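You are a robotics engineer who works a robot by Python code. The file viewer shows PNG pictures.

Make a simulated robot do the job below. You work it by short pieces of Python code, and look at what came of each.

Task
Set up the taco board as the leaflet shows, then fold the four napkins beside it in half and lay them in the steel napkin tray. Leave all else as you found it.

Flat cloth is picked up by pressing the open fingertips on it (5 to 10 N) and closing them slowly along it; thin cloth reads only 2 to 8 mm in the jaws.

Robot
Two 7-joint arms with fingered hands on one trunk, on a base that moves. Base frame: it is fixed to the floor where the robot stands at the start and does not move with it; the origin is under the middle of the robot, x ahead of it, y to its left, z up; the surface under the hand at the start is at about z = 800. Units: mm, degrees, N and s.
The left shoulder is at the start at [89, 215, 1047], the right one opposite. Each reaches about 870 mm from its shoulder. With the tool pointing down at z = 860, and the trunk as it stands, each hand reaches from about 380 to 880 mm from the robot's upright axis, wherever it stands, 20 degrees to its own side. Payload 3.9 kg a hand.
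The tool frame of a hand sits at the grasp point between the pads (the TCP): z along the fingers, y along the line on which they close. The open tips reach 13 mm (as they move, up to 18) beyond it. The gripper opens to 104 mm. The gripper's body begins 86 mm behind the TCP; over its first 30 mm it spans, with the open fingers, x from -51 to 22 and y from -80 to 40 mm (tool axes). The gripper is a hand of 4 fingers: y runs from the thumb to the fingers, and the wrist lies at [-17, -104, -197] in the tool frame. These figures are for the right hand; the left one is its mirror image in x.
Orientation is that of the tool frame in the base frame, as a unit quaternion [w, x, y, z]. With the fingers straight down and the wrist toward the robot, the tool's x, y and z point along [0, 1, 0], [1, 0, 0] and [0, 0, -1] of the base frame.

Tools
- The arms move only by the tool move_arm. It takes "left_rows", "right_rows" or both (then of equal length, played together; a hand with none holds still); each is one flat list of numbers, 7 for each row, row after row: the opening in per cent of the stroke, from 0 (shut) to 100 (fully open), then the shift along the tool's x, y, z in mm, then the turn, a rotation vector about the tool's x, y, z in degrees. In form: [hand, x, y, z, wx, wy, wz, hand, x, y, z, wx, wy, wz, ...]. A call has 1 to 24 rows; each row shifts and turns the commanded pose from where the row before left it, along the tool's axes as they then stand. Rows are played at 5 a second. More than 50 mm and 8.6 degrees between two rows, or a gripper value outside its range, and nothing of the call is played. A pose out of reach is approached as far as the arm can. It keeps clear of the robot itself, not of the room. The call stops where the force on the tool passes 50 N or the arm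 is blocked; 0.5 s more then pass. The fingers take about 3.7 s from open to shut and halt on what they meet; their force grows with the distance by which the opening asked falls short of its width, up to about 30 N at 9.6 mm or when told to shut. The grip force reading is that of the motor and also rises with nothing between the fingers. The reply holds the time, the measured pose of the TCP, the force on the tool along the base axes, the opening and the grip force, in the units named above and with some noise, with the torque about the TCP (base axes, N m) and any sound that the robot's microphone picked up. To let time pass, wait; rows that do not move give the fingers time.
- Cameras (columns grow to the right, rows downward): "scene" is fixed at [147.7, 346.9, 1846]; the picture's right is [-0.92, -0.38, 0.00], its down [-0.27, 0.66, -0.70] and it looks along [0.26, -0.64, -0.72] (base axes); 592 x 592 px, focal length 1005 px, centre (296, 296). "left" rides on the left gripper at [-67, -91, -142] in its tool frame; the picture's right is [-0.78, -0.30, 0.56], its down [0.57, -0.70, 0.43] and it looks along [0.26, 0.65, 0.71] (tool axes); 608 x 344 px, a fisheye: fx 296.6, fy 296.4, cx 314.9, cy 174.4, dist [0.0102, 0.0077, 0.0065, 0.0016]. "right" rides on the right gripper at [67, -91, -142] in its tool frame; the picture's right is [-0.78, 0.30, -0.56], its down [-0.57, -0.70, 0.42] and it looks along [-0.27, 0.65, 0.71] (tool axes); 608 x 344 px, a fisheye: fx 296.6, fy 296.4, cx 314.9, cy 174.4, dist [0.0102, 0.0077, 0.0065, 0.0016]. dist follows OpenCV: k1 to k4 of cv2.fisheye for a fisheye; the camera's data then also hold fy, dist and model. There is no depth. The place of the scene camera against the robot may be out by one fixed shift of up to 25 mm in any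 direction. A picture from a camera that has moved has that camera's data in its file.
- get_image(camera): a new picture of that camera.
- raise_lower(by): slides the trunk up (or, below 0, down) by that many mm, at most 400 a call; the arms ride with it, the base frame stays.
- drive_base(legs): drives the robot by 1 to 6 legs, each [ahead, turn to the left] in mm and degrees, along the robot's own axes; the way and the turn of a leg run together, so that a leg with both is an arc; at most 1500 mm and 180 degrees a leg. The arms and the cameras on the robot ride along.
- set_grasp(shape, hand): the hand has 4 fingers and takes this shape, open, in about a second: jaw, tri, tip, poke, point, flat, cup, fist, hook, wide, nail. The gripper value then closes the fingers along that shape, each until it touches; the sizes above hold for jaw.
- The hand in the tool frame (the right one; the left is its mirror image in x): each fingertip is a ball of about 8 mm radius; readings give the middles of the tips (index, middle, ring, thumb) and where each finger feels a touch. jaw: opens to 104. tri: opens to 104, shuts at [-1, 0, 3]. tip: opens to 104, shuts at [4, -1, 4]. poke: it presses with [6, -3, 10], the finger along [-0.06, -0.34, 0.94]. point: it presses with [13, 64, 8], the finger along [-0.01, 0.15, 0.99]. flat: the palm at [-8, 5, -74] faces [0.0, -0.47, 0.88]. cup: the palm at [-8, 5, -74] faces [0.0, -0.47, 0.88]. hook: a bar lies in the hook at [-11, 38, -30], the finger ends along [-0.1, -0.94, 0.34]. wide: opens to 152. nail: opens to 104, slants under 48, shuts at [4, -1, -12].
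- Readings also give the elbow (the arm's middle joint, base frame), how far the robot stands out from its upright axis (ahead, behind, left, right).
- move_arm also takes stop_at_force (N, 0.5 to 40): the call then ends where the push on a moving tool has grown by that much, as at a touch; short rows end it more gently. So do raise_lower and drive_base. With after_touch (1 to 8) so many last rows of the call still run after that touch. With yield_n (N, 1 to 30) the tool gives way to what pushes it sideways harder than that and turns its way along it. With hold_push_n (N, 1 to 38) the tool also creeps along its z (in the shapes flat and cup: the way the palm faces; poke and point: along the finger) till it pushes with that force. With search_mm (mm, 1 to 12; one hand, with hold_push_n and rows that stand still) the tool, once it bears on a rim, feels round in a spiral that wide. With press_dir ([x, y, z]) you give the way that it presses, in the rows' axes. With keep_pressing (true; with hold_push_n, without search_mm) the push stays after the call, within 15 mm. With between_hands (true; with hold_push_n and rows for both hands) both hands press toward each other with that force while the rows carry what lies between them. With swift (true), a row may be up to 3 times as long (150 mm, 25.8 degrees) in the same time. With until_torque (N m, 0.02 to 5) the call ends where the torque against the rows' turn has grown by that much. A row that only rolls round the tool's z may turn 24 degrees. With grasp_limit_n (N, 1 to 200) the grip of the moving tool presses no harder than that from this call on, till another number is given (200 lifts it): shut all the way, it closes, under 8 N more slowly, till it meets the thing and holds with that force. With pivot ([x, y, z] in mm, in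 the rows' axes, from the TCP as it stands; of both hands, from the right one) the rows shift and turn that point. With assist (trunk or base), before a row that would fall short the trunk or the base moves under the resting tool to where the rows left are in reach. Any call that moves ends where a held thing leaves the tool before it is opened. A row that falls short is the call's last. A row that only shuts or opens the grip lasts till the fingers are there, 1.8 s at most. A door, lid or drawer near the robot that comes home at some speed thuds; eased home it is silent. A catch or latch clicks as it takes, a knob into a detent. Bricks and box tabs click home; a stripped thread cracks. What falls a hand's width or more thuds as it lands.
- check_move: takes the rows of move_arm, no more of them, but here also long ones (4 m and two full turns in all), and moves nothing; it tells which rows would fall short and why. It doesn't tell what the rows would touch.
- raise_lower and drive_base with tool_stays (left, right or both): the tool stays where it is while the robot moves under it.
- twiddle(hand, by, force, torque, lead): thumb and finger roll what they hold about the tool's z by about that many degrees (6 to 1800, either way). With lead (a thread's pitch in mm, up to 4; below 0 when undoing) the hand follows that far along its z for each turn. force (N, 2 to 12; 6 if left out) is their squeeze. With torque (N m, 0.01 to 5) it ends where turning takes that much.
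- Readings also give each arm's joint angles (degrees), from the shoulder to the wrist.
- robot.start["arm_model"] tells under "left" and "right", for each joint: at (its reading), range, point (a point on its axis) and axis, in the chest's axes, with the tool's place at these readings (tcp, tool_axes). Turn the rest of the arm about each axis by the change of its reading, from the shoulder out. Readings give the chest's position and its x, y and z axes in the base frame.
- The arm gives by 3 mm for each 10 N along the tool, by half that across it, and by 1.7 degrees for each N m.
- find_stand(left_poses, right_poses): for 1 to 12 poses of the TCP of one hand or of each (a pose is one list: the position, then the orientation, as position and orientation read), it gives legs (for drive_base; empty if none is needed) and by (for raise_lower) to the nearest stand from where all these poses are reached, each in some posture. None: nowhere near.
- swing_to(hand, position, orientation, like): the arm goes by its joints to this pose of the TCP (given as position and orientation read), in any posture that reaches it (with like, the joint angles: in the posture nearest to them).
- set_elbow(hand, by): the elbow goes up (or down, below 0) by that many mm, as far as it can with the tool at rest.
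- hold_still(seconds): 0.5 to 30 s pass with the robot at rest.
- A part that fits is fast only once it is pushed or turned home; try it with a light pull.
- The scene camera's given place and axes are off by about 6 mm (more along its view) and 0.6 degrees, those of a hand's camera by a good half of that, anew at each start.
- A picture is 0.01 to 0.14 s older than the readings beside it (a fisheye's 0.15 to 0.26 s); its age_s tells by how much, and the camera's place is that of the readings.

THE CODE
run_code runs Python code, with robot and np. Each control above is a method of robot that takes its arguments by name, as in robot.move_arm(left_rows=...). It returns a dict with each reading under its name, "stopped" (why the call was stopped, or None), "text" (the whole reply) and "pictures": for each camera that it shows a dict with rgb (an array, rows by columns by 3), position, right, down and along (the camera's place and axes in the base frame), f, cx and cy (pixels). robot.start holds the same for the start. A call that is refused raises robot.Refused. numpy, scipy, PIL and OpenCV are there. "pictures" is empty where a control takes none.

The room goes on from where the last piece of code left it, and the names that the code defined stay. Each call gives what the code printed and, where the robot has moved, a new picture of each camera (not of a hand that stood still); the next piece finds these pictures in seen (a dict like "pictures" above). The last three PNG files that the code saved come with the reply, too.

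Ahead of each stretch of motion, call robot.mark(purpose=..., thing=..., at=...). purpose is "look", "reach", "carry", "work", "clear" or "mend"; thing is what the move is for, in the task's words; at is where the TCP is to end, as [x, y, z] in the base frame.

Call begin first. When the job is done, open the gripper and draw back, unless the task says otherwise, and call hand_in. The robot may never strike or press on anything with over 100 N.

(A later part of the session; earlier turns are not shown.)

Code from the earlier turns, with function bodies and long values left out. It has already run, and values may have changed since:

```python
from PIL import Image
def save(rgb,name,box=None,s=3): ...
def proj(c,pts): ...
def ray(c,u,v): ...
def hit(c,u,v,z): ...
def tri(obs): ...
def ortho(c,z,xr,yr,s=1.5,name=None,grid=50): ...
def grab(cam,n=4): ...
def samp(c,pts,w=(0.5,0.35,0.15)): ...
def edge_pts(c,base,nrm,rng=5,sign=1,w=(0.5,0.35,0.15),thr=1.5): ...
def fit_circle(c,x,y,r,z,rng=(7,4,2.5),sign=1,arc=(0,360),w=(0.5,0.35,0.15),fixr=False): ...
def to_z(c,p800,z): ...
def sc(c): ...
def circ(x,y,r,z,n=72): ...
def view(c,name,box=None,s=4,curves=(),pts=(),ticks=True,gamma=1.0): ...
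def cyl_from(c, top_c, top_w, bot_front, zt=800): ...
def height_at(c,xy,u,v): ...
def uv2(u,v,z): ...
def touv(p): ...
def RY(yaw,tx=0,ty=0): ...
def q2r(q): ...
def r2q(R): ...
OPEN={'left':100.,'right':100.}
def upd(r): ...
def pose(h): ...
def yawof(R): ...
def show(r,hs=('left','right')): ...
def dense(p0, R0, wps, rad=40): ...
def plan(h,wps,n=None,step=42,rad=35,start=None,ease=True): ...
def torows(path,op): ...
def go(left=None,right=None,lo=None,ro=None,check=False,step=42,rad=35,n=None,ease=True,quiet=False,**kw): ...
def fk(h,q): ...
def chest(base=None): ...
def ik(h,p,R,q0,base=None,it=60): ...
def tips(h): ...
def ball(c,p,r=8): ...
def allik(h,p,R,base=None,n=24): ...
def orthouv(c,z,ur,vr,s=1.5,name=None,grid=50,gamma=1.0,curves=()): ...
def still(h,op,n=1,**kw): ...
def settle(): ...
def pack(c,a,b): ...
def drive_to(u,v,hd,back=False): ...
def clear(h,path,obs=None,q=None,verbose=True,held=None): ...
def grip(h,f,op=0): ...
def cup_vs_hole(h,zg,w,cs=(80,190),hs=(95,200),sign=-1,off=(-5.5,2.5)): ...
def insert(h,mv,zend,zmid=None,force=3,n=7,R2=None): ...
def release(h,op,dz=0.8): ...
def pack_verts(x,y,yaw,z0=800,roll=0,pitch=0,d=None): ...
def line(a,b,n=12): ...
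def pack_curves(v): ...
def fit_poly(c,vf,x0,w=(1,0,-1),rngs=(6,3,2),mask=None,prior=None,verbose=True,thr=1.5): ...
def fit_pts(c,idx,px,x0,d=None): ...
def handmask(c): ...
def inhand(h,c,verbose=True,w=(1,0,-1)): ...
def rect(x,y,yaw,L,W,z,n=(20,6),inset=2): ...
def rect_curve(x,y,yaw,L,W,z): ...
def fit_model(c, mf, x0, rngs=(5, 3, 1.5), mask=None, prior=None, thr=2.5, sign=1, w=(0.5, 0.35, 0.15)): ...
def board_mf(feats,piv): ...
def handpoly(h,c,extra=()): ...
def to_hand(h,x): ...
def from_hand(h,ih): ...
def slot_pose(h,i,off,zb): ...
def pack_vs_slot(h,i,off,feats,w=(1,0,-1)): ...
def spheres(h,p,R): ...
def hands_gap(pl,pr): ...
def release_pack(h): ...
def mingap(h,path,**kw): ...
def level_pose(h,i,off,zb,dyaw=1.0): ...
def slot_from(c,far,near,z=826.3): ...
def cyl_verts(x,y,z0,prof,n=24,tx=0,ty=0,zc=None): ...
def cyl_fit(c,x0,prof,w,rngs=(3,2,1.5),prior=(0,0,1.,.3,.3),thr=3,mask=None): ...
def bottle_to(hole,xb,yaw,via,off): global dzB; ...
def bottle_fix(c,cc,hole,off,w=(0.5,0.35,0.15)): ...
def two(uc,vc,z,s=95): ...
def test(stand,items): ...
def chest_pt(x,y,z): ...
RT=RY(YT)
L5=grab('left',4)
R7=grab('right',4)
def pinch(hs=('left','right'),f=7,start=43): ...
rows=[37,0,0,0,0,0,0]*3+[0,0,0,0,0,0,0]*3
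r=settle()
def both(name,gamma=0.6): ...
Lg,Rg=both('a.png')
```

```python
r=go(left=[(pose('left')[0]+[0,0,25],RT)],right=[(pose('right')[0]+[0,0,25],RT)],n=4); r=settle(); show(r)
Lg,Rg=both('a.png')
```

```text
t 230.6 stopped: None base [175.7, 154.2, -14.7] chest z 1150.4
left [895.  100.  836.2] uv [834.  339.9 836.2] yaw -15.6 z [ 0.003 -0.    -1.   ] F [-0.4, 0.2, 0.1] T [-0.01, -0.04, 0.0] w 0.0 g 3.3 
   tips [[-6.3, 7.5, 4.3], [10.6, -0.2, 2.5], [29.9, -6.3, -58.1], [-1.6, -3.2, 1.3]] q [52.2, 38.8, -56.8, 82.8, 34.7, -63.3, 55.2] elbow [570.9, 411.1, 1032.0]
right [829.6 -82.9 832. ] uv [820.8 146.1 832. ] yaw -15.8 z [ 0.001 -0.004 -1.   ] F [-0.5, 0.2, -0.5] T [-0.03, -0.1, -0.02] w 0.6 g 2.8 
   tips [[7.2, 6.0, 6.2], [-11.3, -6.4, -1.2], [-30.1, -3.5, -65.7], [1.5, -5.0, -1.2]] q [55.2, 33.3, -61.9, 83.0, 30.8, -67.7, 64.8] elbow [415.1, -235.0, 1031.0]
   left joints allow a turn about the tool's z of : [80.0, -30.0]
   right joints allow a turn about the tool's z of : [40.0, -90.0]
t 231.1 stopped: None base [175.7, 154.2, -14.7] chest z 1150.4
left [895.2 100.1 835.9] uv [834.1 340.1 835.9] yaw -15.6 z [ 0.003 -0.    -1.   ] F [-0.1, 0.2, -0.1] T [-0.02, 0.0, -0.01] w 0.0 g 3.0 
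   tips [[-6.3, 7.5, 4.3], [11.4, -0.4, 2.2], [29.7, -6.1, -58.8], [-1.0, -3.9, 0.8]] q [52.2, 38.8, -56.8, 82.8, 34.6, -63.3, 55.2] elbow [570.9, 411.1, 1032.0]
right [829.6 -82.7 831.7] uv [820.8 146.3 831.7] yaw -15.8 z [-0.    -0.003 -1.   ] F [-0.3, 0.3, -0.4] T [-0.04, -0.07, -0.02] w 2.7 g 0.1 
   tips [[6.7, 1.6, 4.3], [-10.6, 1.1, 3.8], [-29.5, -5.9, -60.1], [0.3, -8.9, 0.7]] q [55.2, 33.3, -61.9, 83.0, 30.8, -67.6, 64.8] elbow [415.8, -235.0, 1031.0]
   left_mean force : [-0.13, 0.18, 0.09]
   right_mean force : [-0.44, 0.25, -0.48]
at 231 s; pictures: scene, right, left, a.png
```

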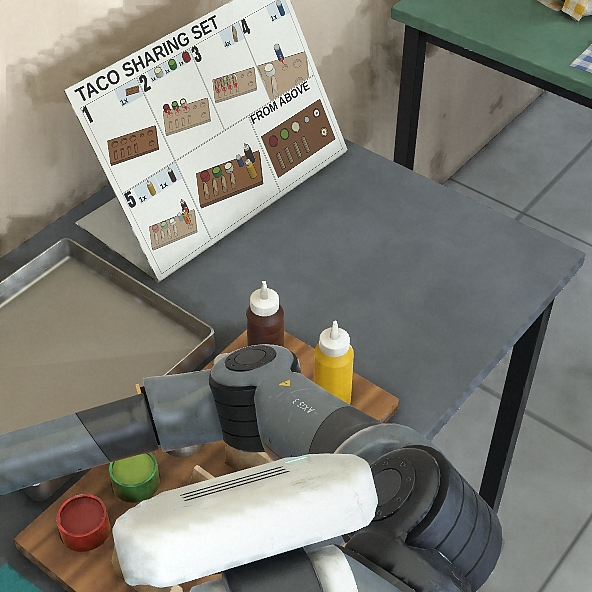

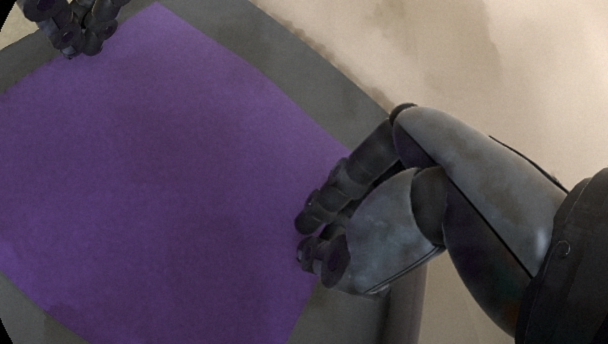

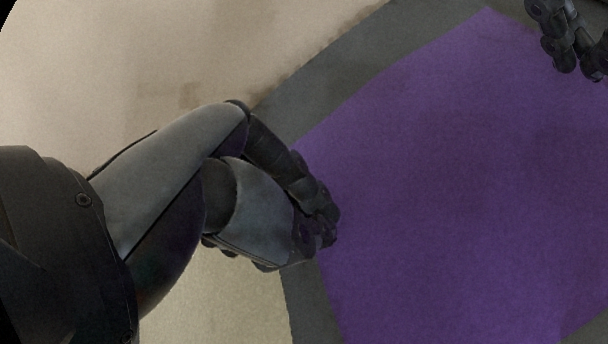

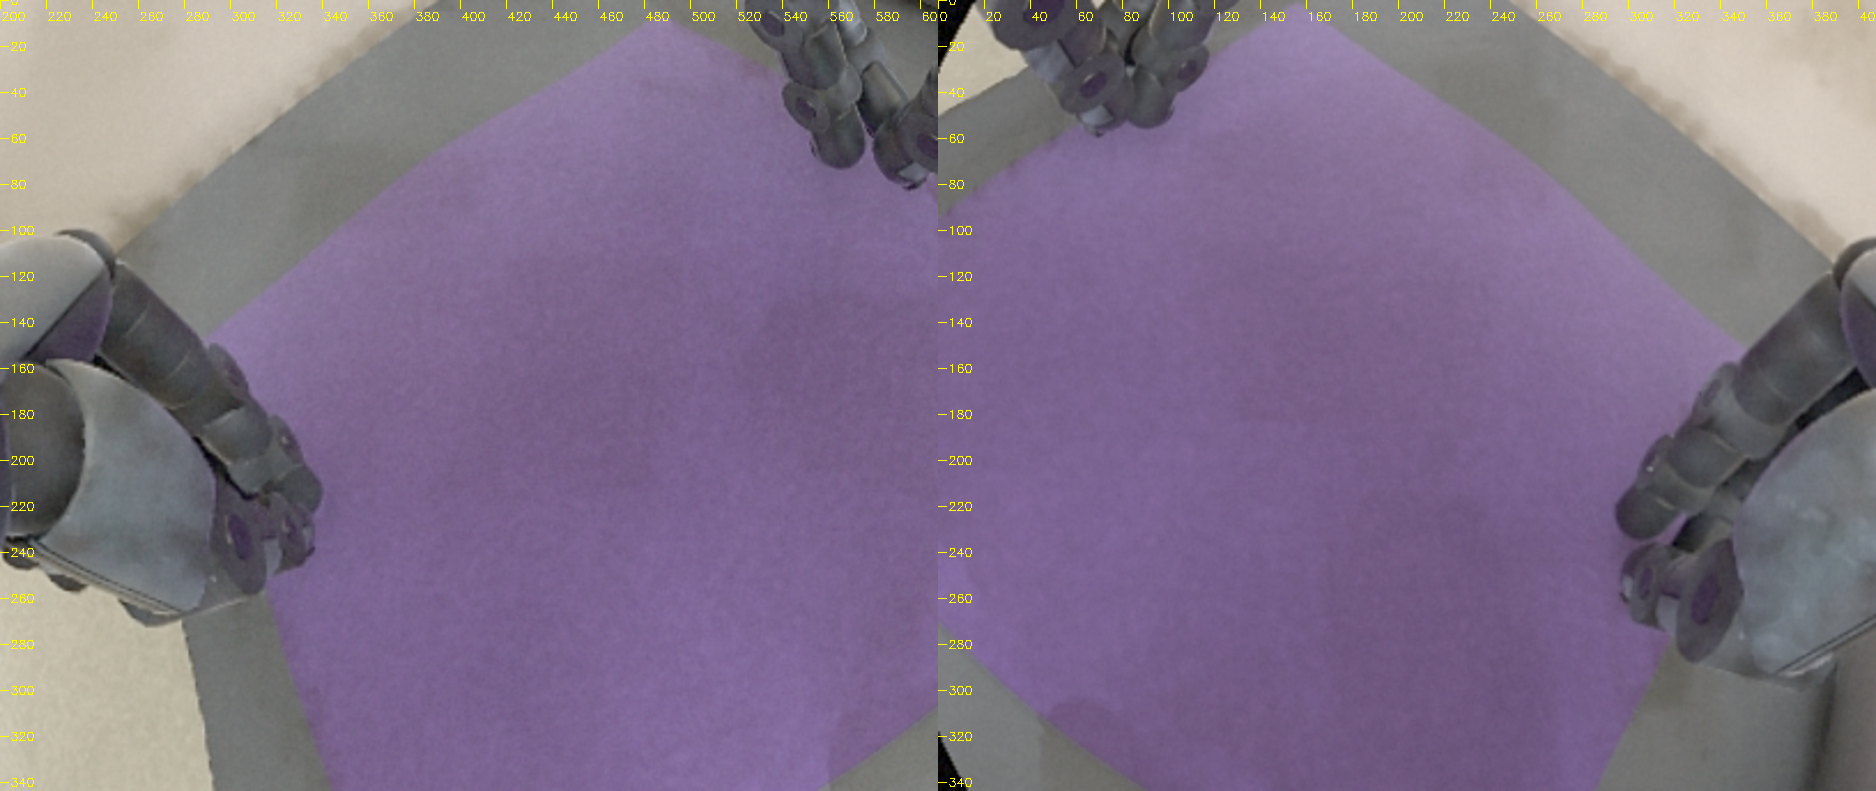

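```python
Lg=grab('left',4); Rg=grab('right',4)
i1=orthouv(R7,802,(650,1000),(80,420),2.0,gamma=.7); i2=orthouv(Rg,802,(650,1000),(80,420),2.0,gamma=.7)
i3=orthouv(L5,802,(650,1000),(80,420),2.0,gamma=.7); i4=orthouv(Lg,802,(650,1000),(80,420),2.0,gamma=.7)
Image.fromarray(np.vstack([np.hstack([i1,i2]),np.hstack([i3,i4])])).save('a.png')
Image.fromarray(np.hstack([view(Lg,None,(500,0,608,110),7,gamma=.5),view(Rg,None,(20,0,128,110),7,gamma=.5)])).save('b.png')
```

```text
at 231 s; pictures: a.png, b.png
```

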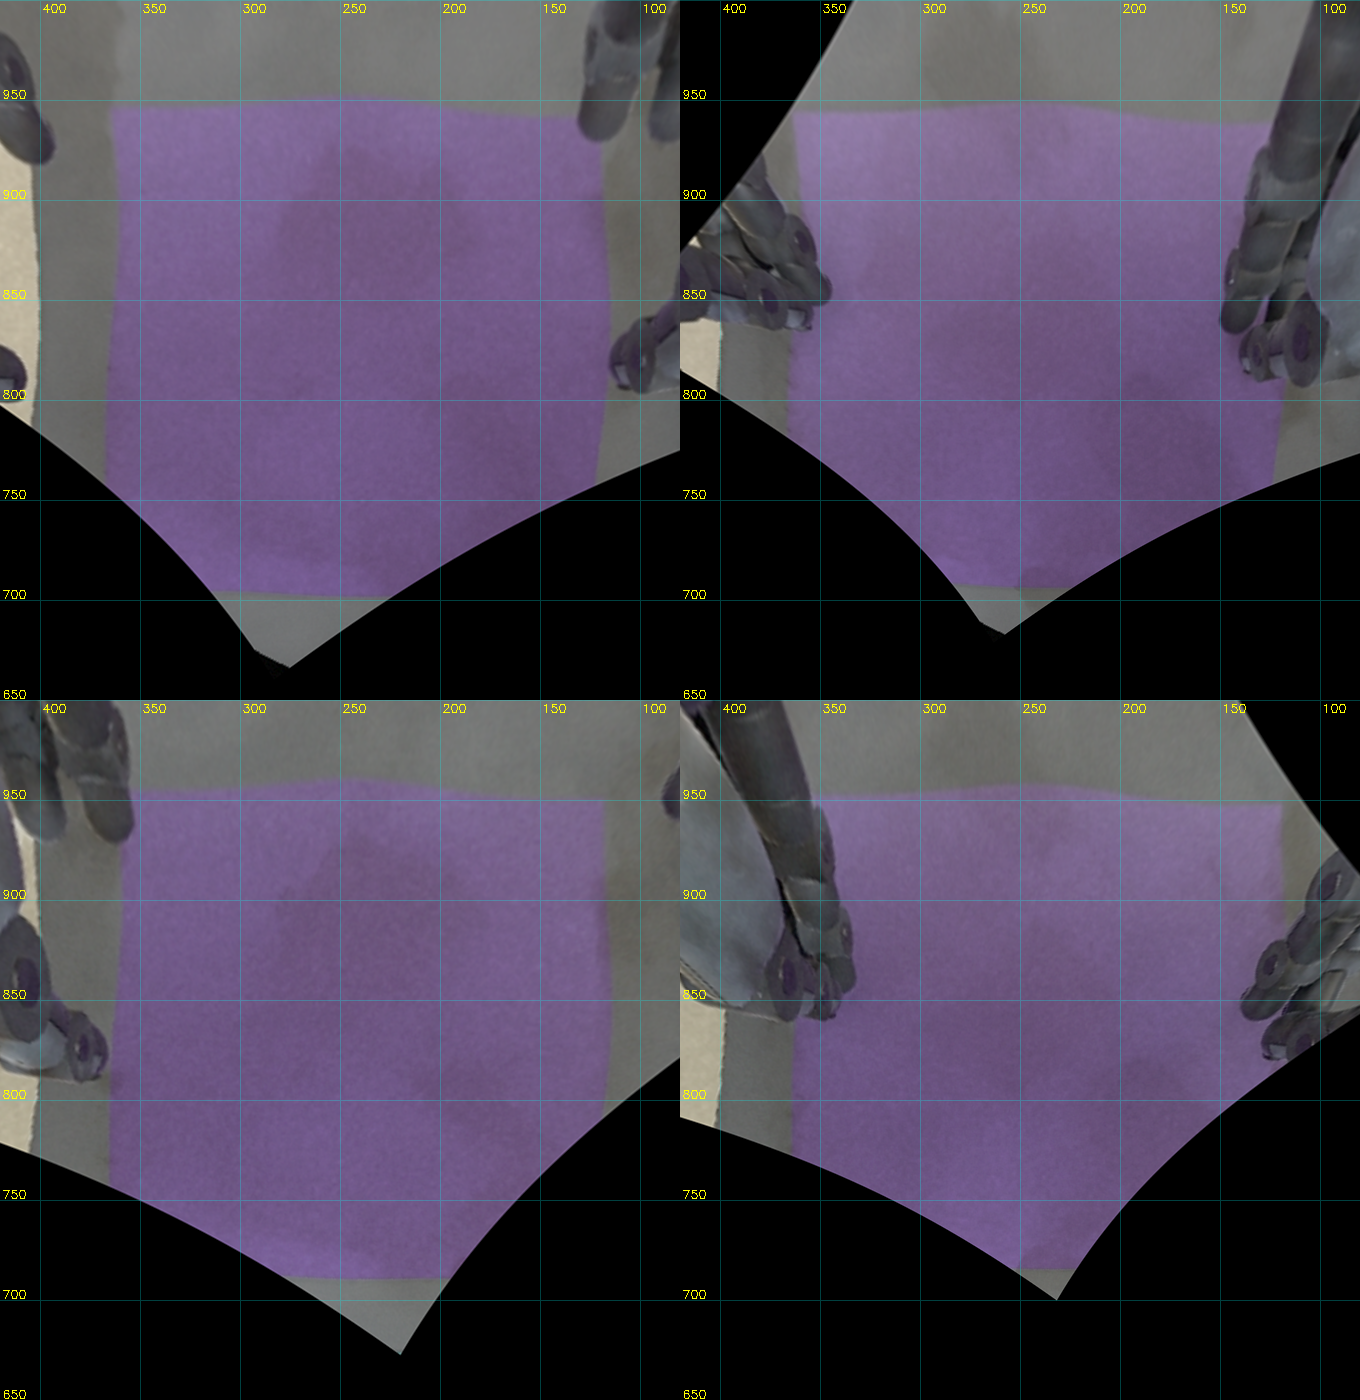

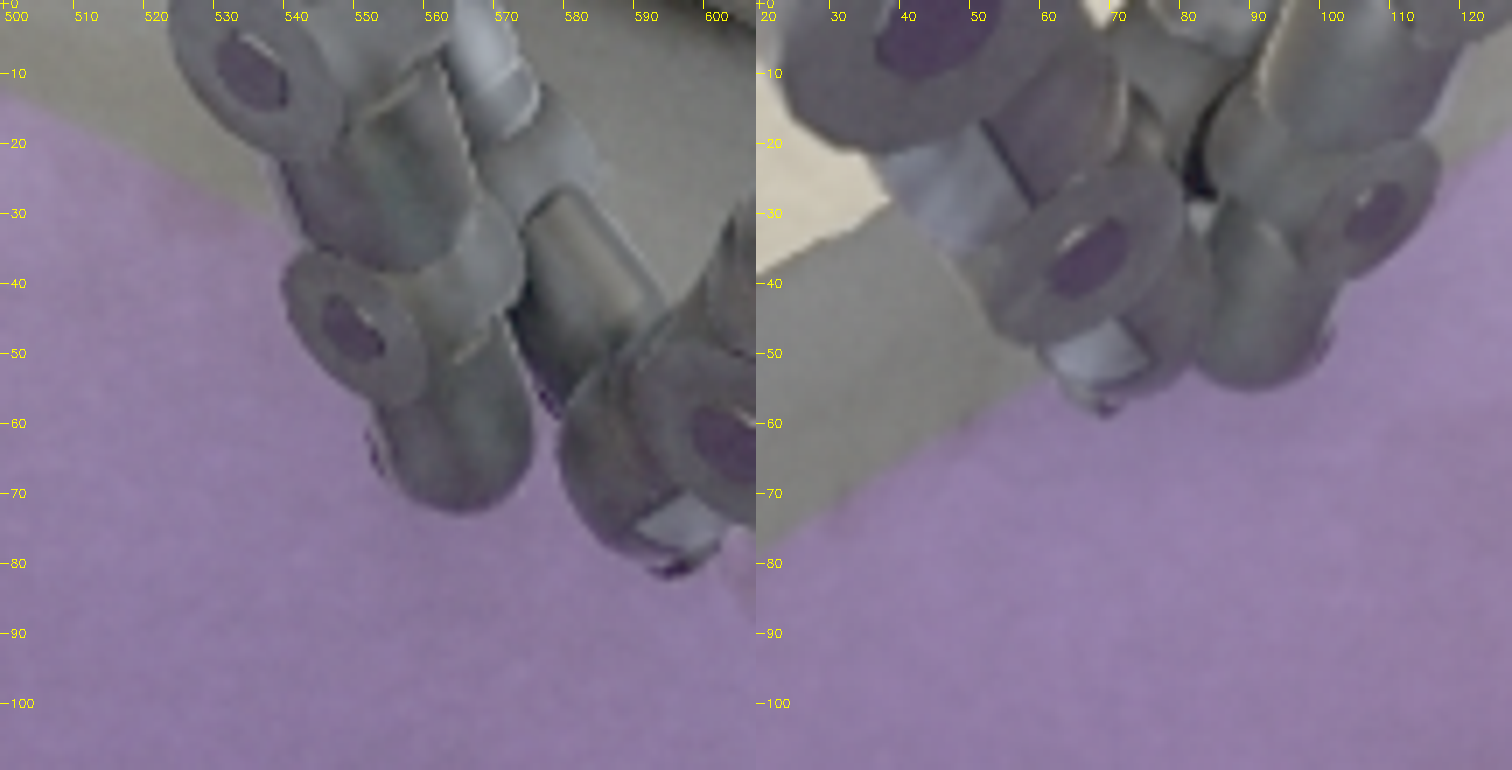

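```python
robot.mark(purpose='mend',thing='purple napkin',at=uv2(826,243,810).tolist())
tl=uv2(832,340,816); tr=uv2(820.3,146,811.5)
r=go(left=[(tl,RT)],right=[(tr,RT)],lo=90,ro=90,n=14,quiet=True)
r=still(('left','right'),90,6,hold_push_n=7); show(r)
```

```text
t 237.0 stopped: None base [175.7, 154.2, -14.7] chest z 1150.6
left [892.3 100.3 811.8] uv [831.3 339.5 811.8] yaw -16.1 z [ 0.008 -0.001 -1.   ] F [-0.4, 1.0, 6.5] T [-0.04, -0.31, 0.04] w 91.0 g 0.0 
   tips [[-12.6, 59.5, 2.0], [11.1, 54.3, 4.4], [29.8, -6.7, -54.1], [-0.1, -55.7, 2.3]] q [50.4, 37.5, -57.7, 80.8, 32.3, -60.3, 55.4] elbow [566.0, 409.0, 1022.1]
right [829.2 -82.4 806.5] uv [820.3 146.5 806.5] yaw -15.9 z [ 0.007  0.    -1.   ] F [-0.4, -0.4, 6.5] T [-0.11, -0.12, -0.02] w 92.7 g 0.2 
   tips [[11.4, 53.8, 4.3], [-10.7, 54.8, 4.2], [-29.5, -7.1, -55.0], [0.1, -55.7, 1.8]] q [53.5, 31.7, -62.9, 80.1, 28.7, -64.5, 65.4] elbow [413.0, -228.9, 1020.1]
   left_mean force : [-0.59, 0.86, 4.25]
   right_mean force : [-0.28, -0.03, 4.22]
   left joints allow a turn about the tool's z of : [80.0, -30.0]
   right joints allow a turn about the tool's z of : [40.0, -90.0]
at 237 s; pictures: scene, right, left
```

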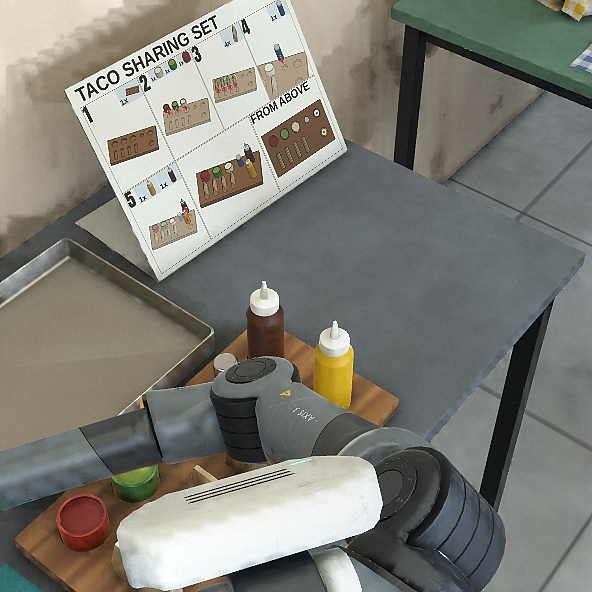

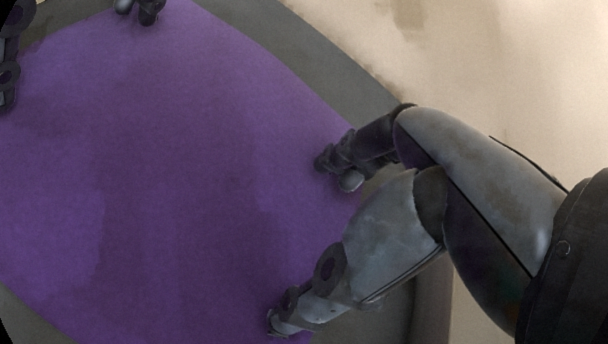

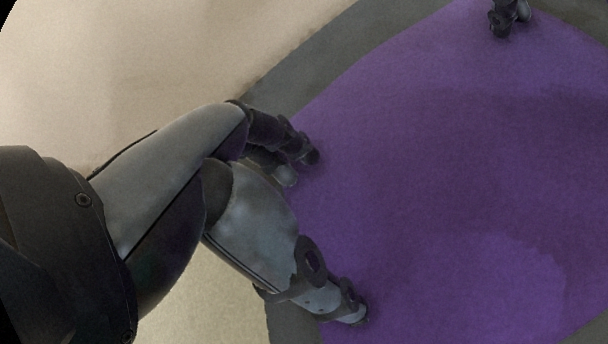

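```python
r=upd(robot.move_arm(left_rows=[90,0,0,0,-0.7,0,0]+[90,0,0,0,0,0,0]*3,right_rows=[90,0,0,0,0,0,0]*4,hold_push_n=8)); show(r)
robot.mark(purpose='work',thing='purple napkin',at=uv2(826,243,810).tolist())
rows=[0,0,0,0,0,0,0]
r=upd(robot.move_arm(left_rows=rows,right_rows=rows,hold_push_n=8,grasp_limit_n=7)); OPEN['left']=OPEN['right']=0.; show(r)
Lg=r['pictures']['left']; Rg=r['pictures']['right']
Image.fromarray(np.hstack([view(Lg,None,(200,0,608,344),2.3,gamma=.6),view(Rg,None,(0,0,408,344),2.3,gamma=.6)])).save('a.png')
```

```text
t 238.3 stopped: None base [175.7, 154.2, -14.7] chest z 1150.5
left [892.1 100.3 811.5] uv [831.1 339.4 811.5] yaw -16.1 z [ 0.022 -0.006 -1.   ] F [-1.4, 1.1, 7.7] T [-0.02, -0.18, 0.0] w 88.2 g 0.0 
   tips [[-11.6, 53.9, 4.5], [11.1, 54.3, 4.4], [29.8, -6.7, -54.1], [0.2, -54.4, 1.8]] q [50.0, 37.6, -57.8, 81.1, 31.3, -59.8, 56.0] elbow [565.0, 410.1, 1019.8]
right [829.3 -82.5 806.1] uv [820.4 146.4 806.1] yaw -15.7 z [ 0.007  0.    -1.   ] F [-1.6, -0.5, 7.0] T [-0.16, -0.2, 0.03] w 91.1 g 0.0 
   tips [[11.4, 53.8, 4.3], [-10.7, 54.8, 4.2], [-29.5, -7.1, -55.0], [0.1, -55.7, 1.8]] q [53.5, 31.6, -62.9, 79.9, 28.7, -64.2, 65.2] elbow [413.0, -228.9, 1020.1]
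   left_mean force : [-0.95, 0.55, 7.86]
   right_mean force : [-0.64, -0.52, 7.43]
   left joints allow a turn about the tool's z of : [80.0, -30.0]
   right joints allow a turn about the tool's z of : [40.0, -90.0]
t 241.6 stopped: None base [175.6, 154.2, -14.6] chest z 1150.5
left [890.4 100.2 812.4] uv [829.5 338.9 812.4] yaw -16.1 z [ 0.008 -0.001 -1.   ] F [-3.2, 1.2, 8.6] T [0.11, 0.3, -0.01] w 56.8 g 7.1 
   tips [[-9.0, 25.7, 3.3], [11.8, 38.9, 4.5], [29.8, -7.2, -62.0], [0.5, -40.0, 3.2]] q [50.3, 37.5, -57.7, 80.9, 32.3, -60.4, 55.4] elbow [565.9, 409.1, 1021.0]
right [828.3 -80.8 807. ] uv [819.  147.8 807. ] yaw -15.9 z [ 0.004  0.005 -1.   ] F [-1.4, 0.5, 8.1] T [-0.06, -0.01, -0.02] w 70.8 g 7.4 
   tips [[9.1, 29.4, 3.3], [-10.7, 51.7, 4.0], [-30.0, -6.3, -59.2], [-0.8, -46.5, 3.6]] q [53.5, 31.6, -62.8, 80.0, 28.9, -64.6, 65.2] elbow [413.0, -228.0, 1019.9]
   left joints allow a turn about the tool's z of : [80.0, -30.0]
   right joints allow a turn about the tool's z of : [40.0, -90.0]
Traceback (most recent call last):
  File "code77", line 6, in <module>
    Lg=r['pictures']['left']; Rg=r['pictures']['right']
       ~~~~~~~~~~~~~^^^^^^^^
KeyError: 'left'
at 242 s; pictures: scene, right, left
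```

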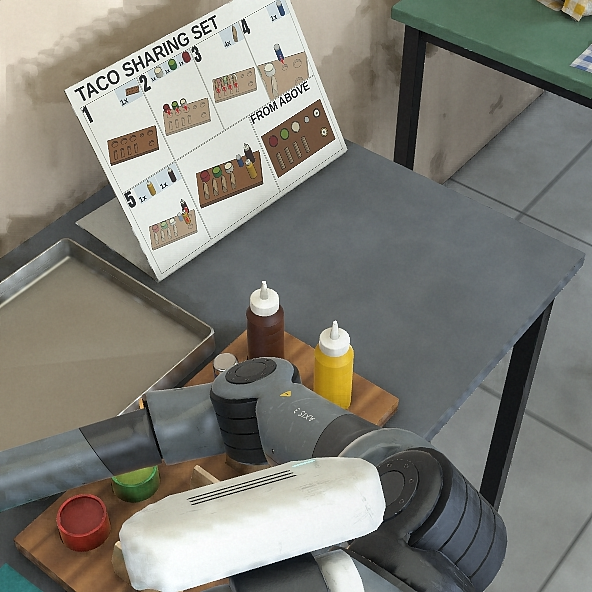

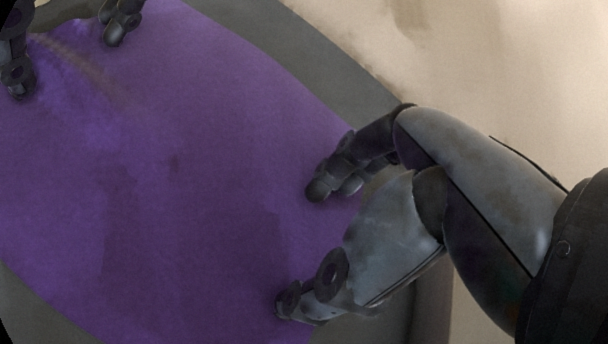

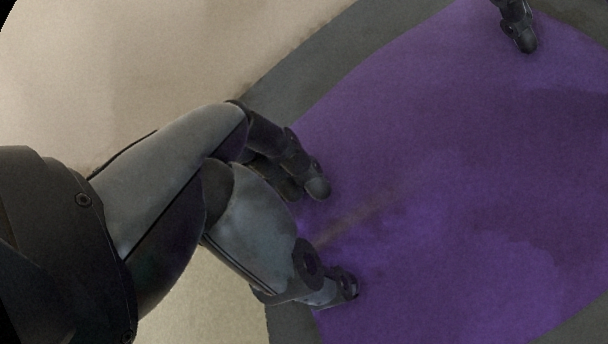

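```python
rows=[0,0,0,0,0,0,0]
r=upd(robot.move_arm(left_rows=rows,right_rows=rows,hold_push_n=8,grasp_limit_n=14)); show(r)
Lg,Rg=both('a.png')
```

```text
t 243.2 stopped: stopped in row 1 (left hand): the held thing left the tool; the commanded pose is now the measured one base [176.0, 154.1, -14.7] chest z 1150.2
left [892.9  98.9 810.7] uv [832.2 338.3 810.7] yaw -16.1 z [ 0.006 -0.001 -1.   ] F [0.5, -0.1, 2.7] T [-0.06, -0.04, 0.03] w 23.4 g 14.0 
   tips [[-7.6, 9.3, 1.8], [11.6, 20.0, 2.5], [30.2, -4.5, -64.2], [-1.4, -10.3, -0.1]] q [50.4, 37.5, -57.6, 81.0, 32.4, -60.5, 55.4] elbow [565.9, 409.1, 1021.0]
right [830.9 -81.4 806.3] uv [821.7 147.9 806.3] yaw -15.8 z [-0.002  0.006 -1.   ] F [0.8, -0.1, 1.1] T [-0.04, -0.12, 0.01] w 32.5 g 13.9 
   tips [[8.0, 9.7, 2.6], [-10.6, 30.7, 3.4], [-29.7, -5.8, -64.7], [0.8, -15.1, 0.0]] q [53.7, 31.6, -62.6, 80.0, 29.3, -64.8, 64.9] elbow [414.0, -228.0, 1020.0]
   left joints allow a turn about the tool's z of : [80.0, -30.0]
   right joints allow a turn about the tool's z of : [40.0, -90.0]
   stopped in row 1 (left hand) : the held thing left the tool; the commanded pose is now the measured one
at 245 s; pictures: scene, right, left, a.png
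```

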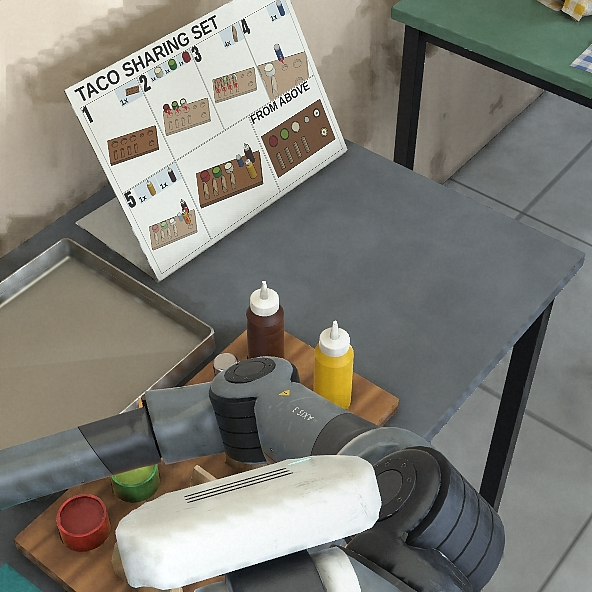

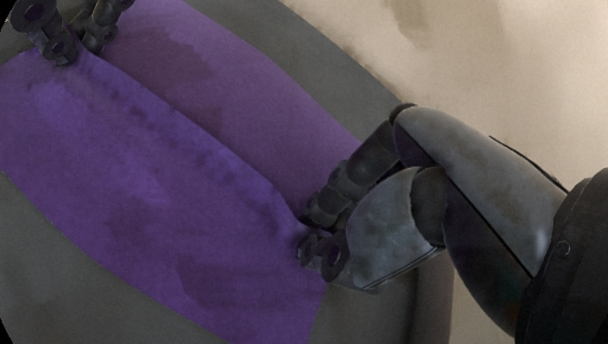

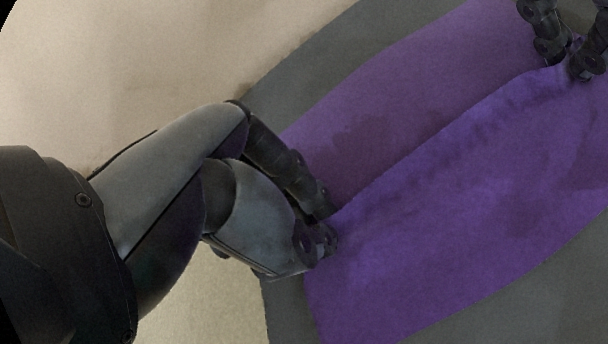

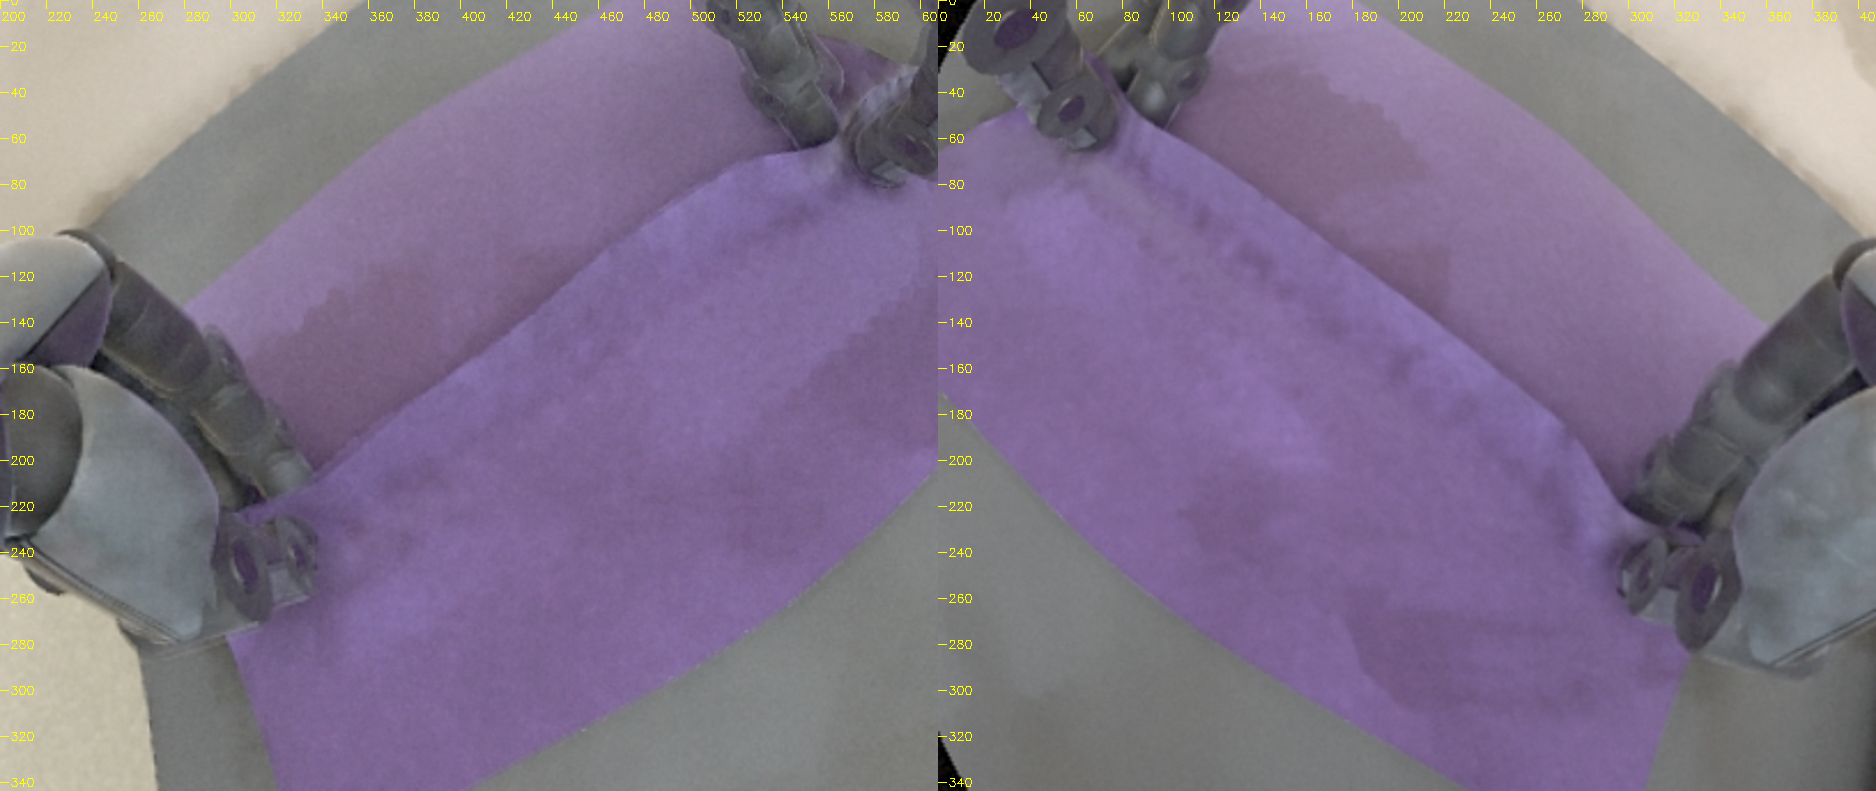

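```python
r=settle(); show(r)
Lg=grab('left',4); Rg=grab('right',4)
i1=orthouv(Lg,799,(680,980),(80,400),2.7,gamma=.7); i2=orthouv(Rg,795,(680,980),(80,400),2.7,gamma=.7)
Image.fromarray(np.hstack([i1,i2])).save('a.png')
Image.fromarray(np.hstack([view(Lg,None,(488,0,608,120),7,gamma=.5),view(Rg,None,(10,0,130,120),7,gamma=.5)])).save('b.png')
```

```text
t 245.2 stopped: None base [175.7, 154.2, -14.7] chest z 1150.5
left [890.8  98.7 813.2] uv [830.3 337.5 813.2] yaw -16.2 z [ 0.007 -0.002 -1.   ] F [-1.9, 0.6, 6.0] T [-0.03, 0.01, 0.01] w 5.0 g 13.8 
   tips [[-6.6, 7.1, 4.8], [11.3, 10.3, 2.7], [30.0, -4.3, -64.8], [-1.0, -8.6, 0.9]] q [50.4, 37.5, -57.5, 81.2, 32.5, -60.7, 55.3] elbow [566.1, 408.9, 1022.0]
right [829.5 -81.1 807.5] uv [820.2 147.8 807.5] yaw -15.8 z [ 0.002  0.007 -1.   ] F [0.1, 0.2, 3.3] T [-0.03, -0.1, -0.02] w 5.3 g 13.9 
   tips [[7.3, 3.5, 4.1], [-11.2, 11.8, 1.6], [-29.7, -5.8, -64.7], [0.3, -10.1, 1.6]] q [53.6, 31.6, -62.6, 80.1, 29.1, -64.7, 65.0] elbow [413.0, -229.1, 1019.8]
   left_mean force : [-2.03, 0.4, 5.75]
   right_mean force : [0.24, 0.34, 3.28]
at 245 s; pictures: scene, a.png, b.png
```

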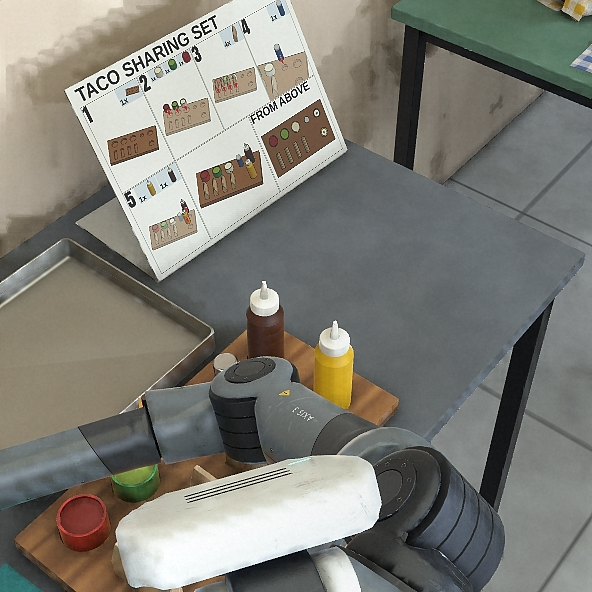

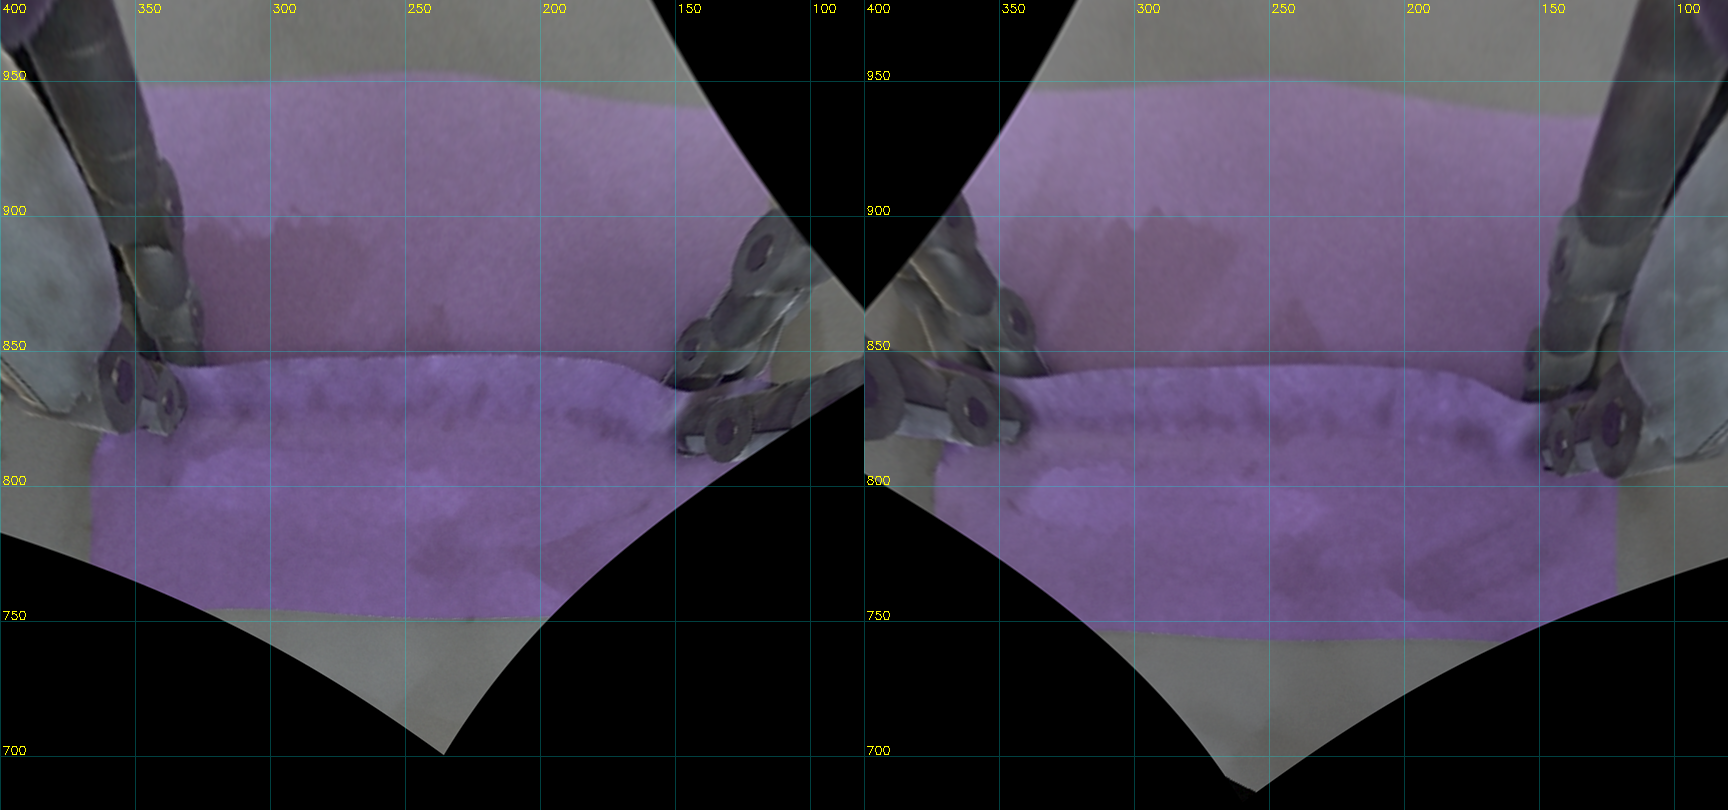

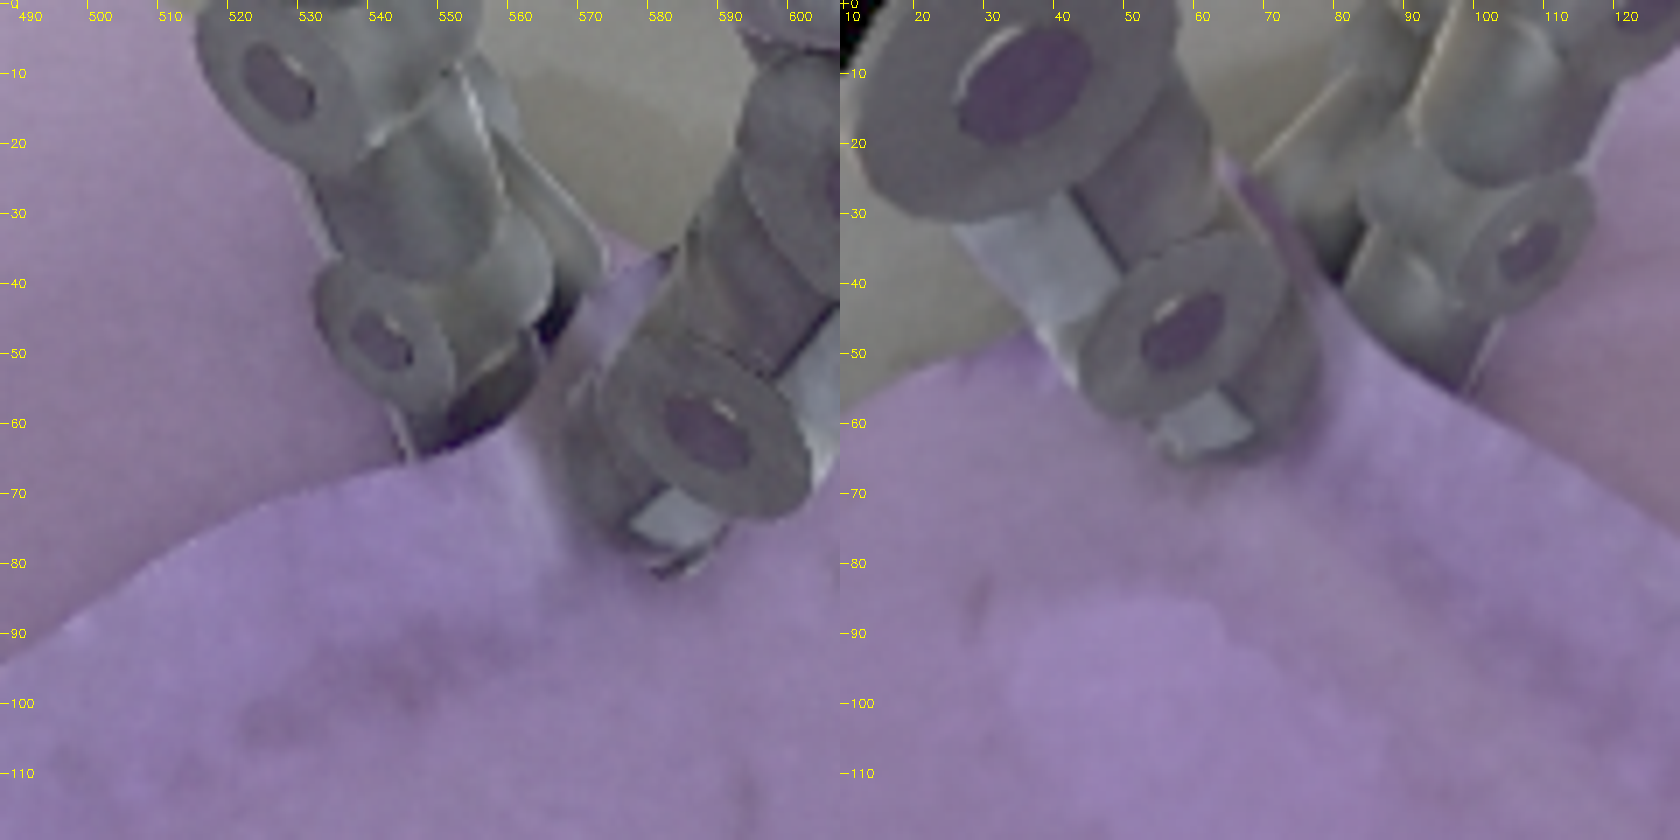

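```python
robot.mark(purpose='mend',thing='purple napkin',at=uv2(845,243,810).tolist())
rows=[90,0,0,0,0,0,0]*3
r=upd(robot.move_arm(left_rows=rows,right_rows=rows,hold_push_n=6)); OPEN['left']=OPEN['right']=90.; show(r); r=settle()
def orth2(name,uc,vc,zl=799,zr=795,s=2.6):
    Lg=grab('left',3); Rg=grab('right',3)
    ur=(int(uc-150),int(uc+155)); vr=(int(vc-160),int(vc+160))
    Image.fromarray(np.hstack([orthouv(Lg,zl,ur,vr,s,gamma=.7),orthouv(Rg,zr,ur,vr,s,gamma=.7)])).save(name); return Lg,Rg
Lg,Rg=orth2('a.png',825,243)
```

```text
t 247.3 stopped: None base [175.8, 154.2, -14.7] chest z 1150.5
left [891.4  99.  812.5] uv [830.8 338.  812.5] yaw -16.3 z [ 0.01  -0.003 -1.   ] F [0.4, -0.3, 6.5] T [-0.04, -0.11, -0.02] w 89.9 g 2.4 
   tips [[-11.0, 47.8, 5.3], [11.2, 50.3, 3.8], [30.2, -7.0, -60.1], [-0.1, -50.9, 4.8]] q [50.3, 37.4, -57.6, 81.0, 32.2, -60.3, 55.4] elbow [566.1, 409.0, 1020.9]
right [829.  -80.3 807. ] uv [819.5 148.5 807. ] yaw -15.8 z [ 0.005  0.004 -1.   ] F [-3.1, 0.8, 5.9] T [-0.1, -0.19, -0.11] w 94.6 g 0.0 
   tips [[12.2, 55.2, 3.5], [-11.1, 53.4, 4.3], [-30.3, -7.0, -53.8], [-0.2, -54.6, 3.2]] q [53.5, 31.5, -62.7, 80.1, 28.7, -64.7, 65.3] elbow [412.9, -228.1, 1019.0]
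   left_mean force : [-0.71, 0.19, 4.92]
   right_mean force : [-2.96, 0.87, 5.43]
   left joints allow a turn about the tool's z of : [80.0, -30.0]
   right joints allow a turn about the tool's z of : [40.0, -90.0]
at 248 s; pictures: scene, right, left, a.png
```

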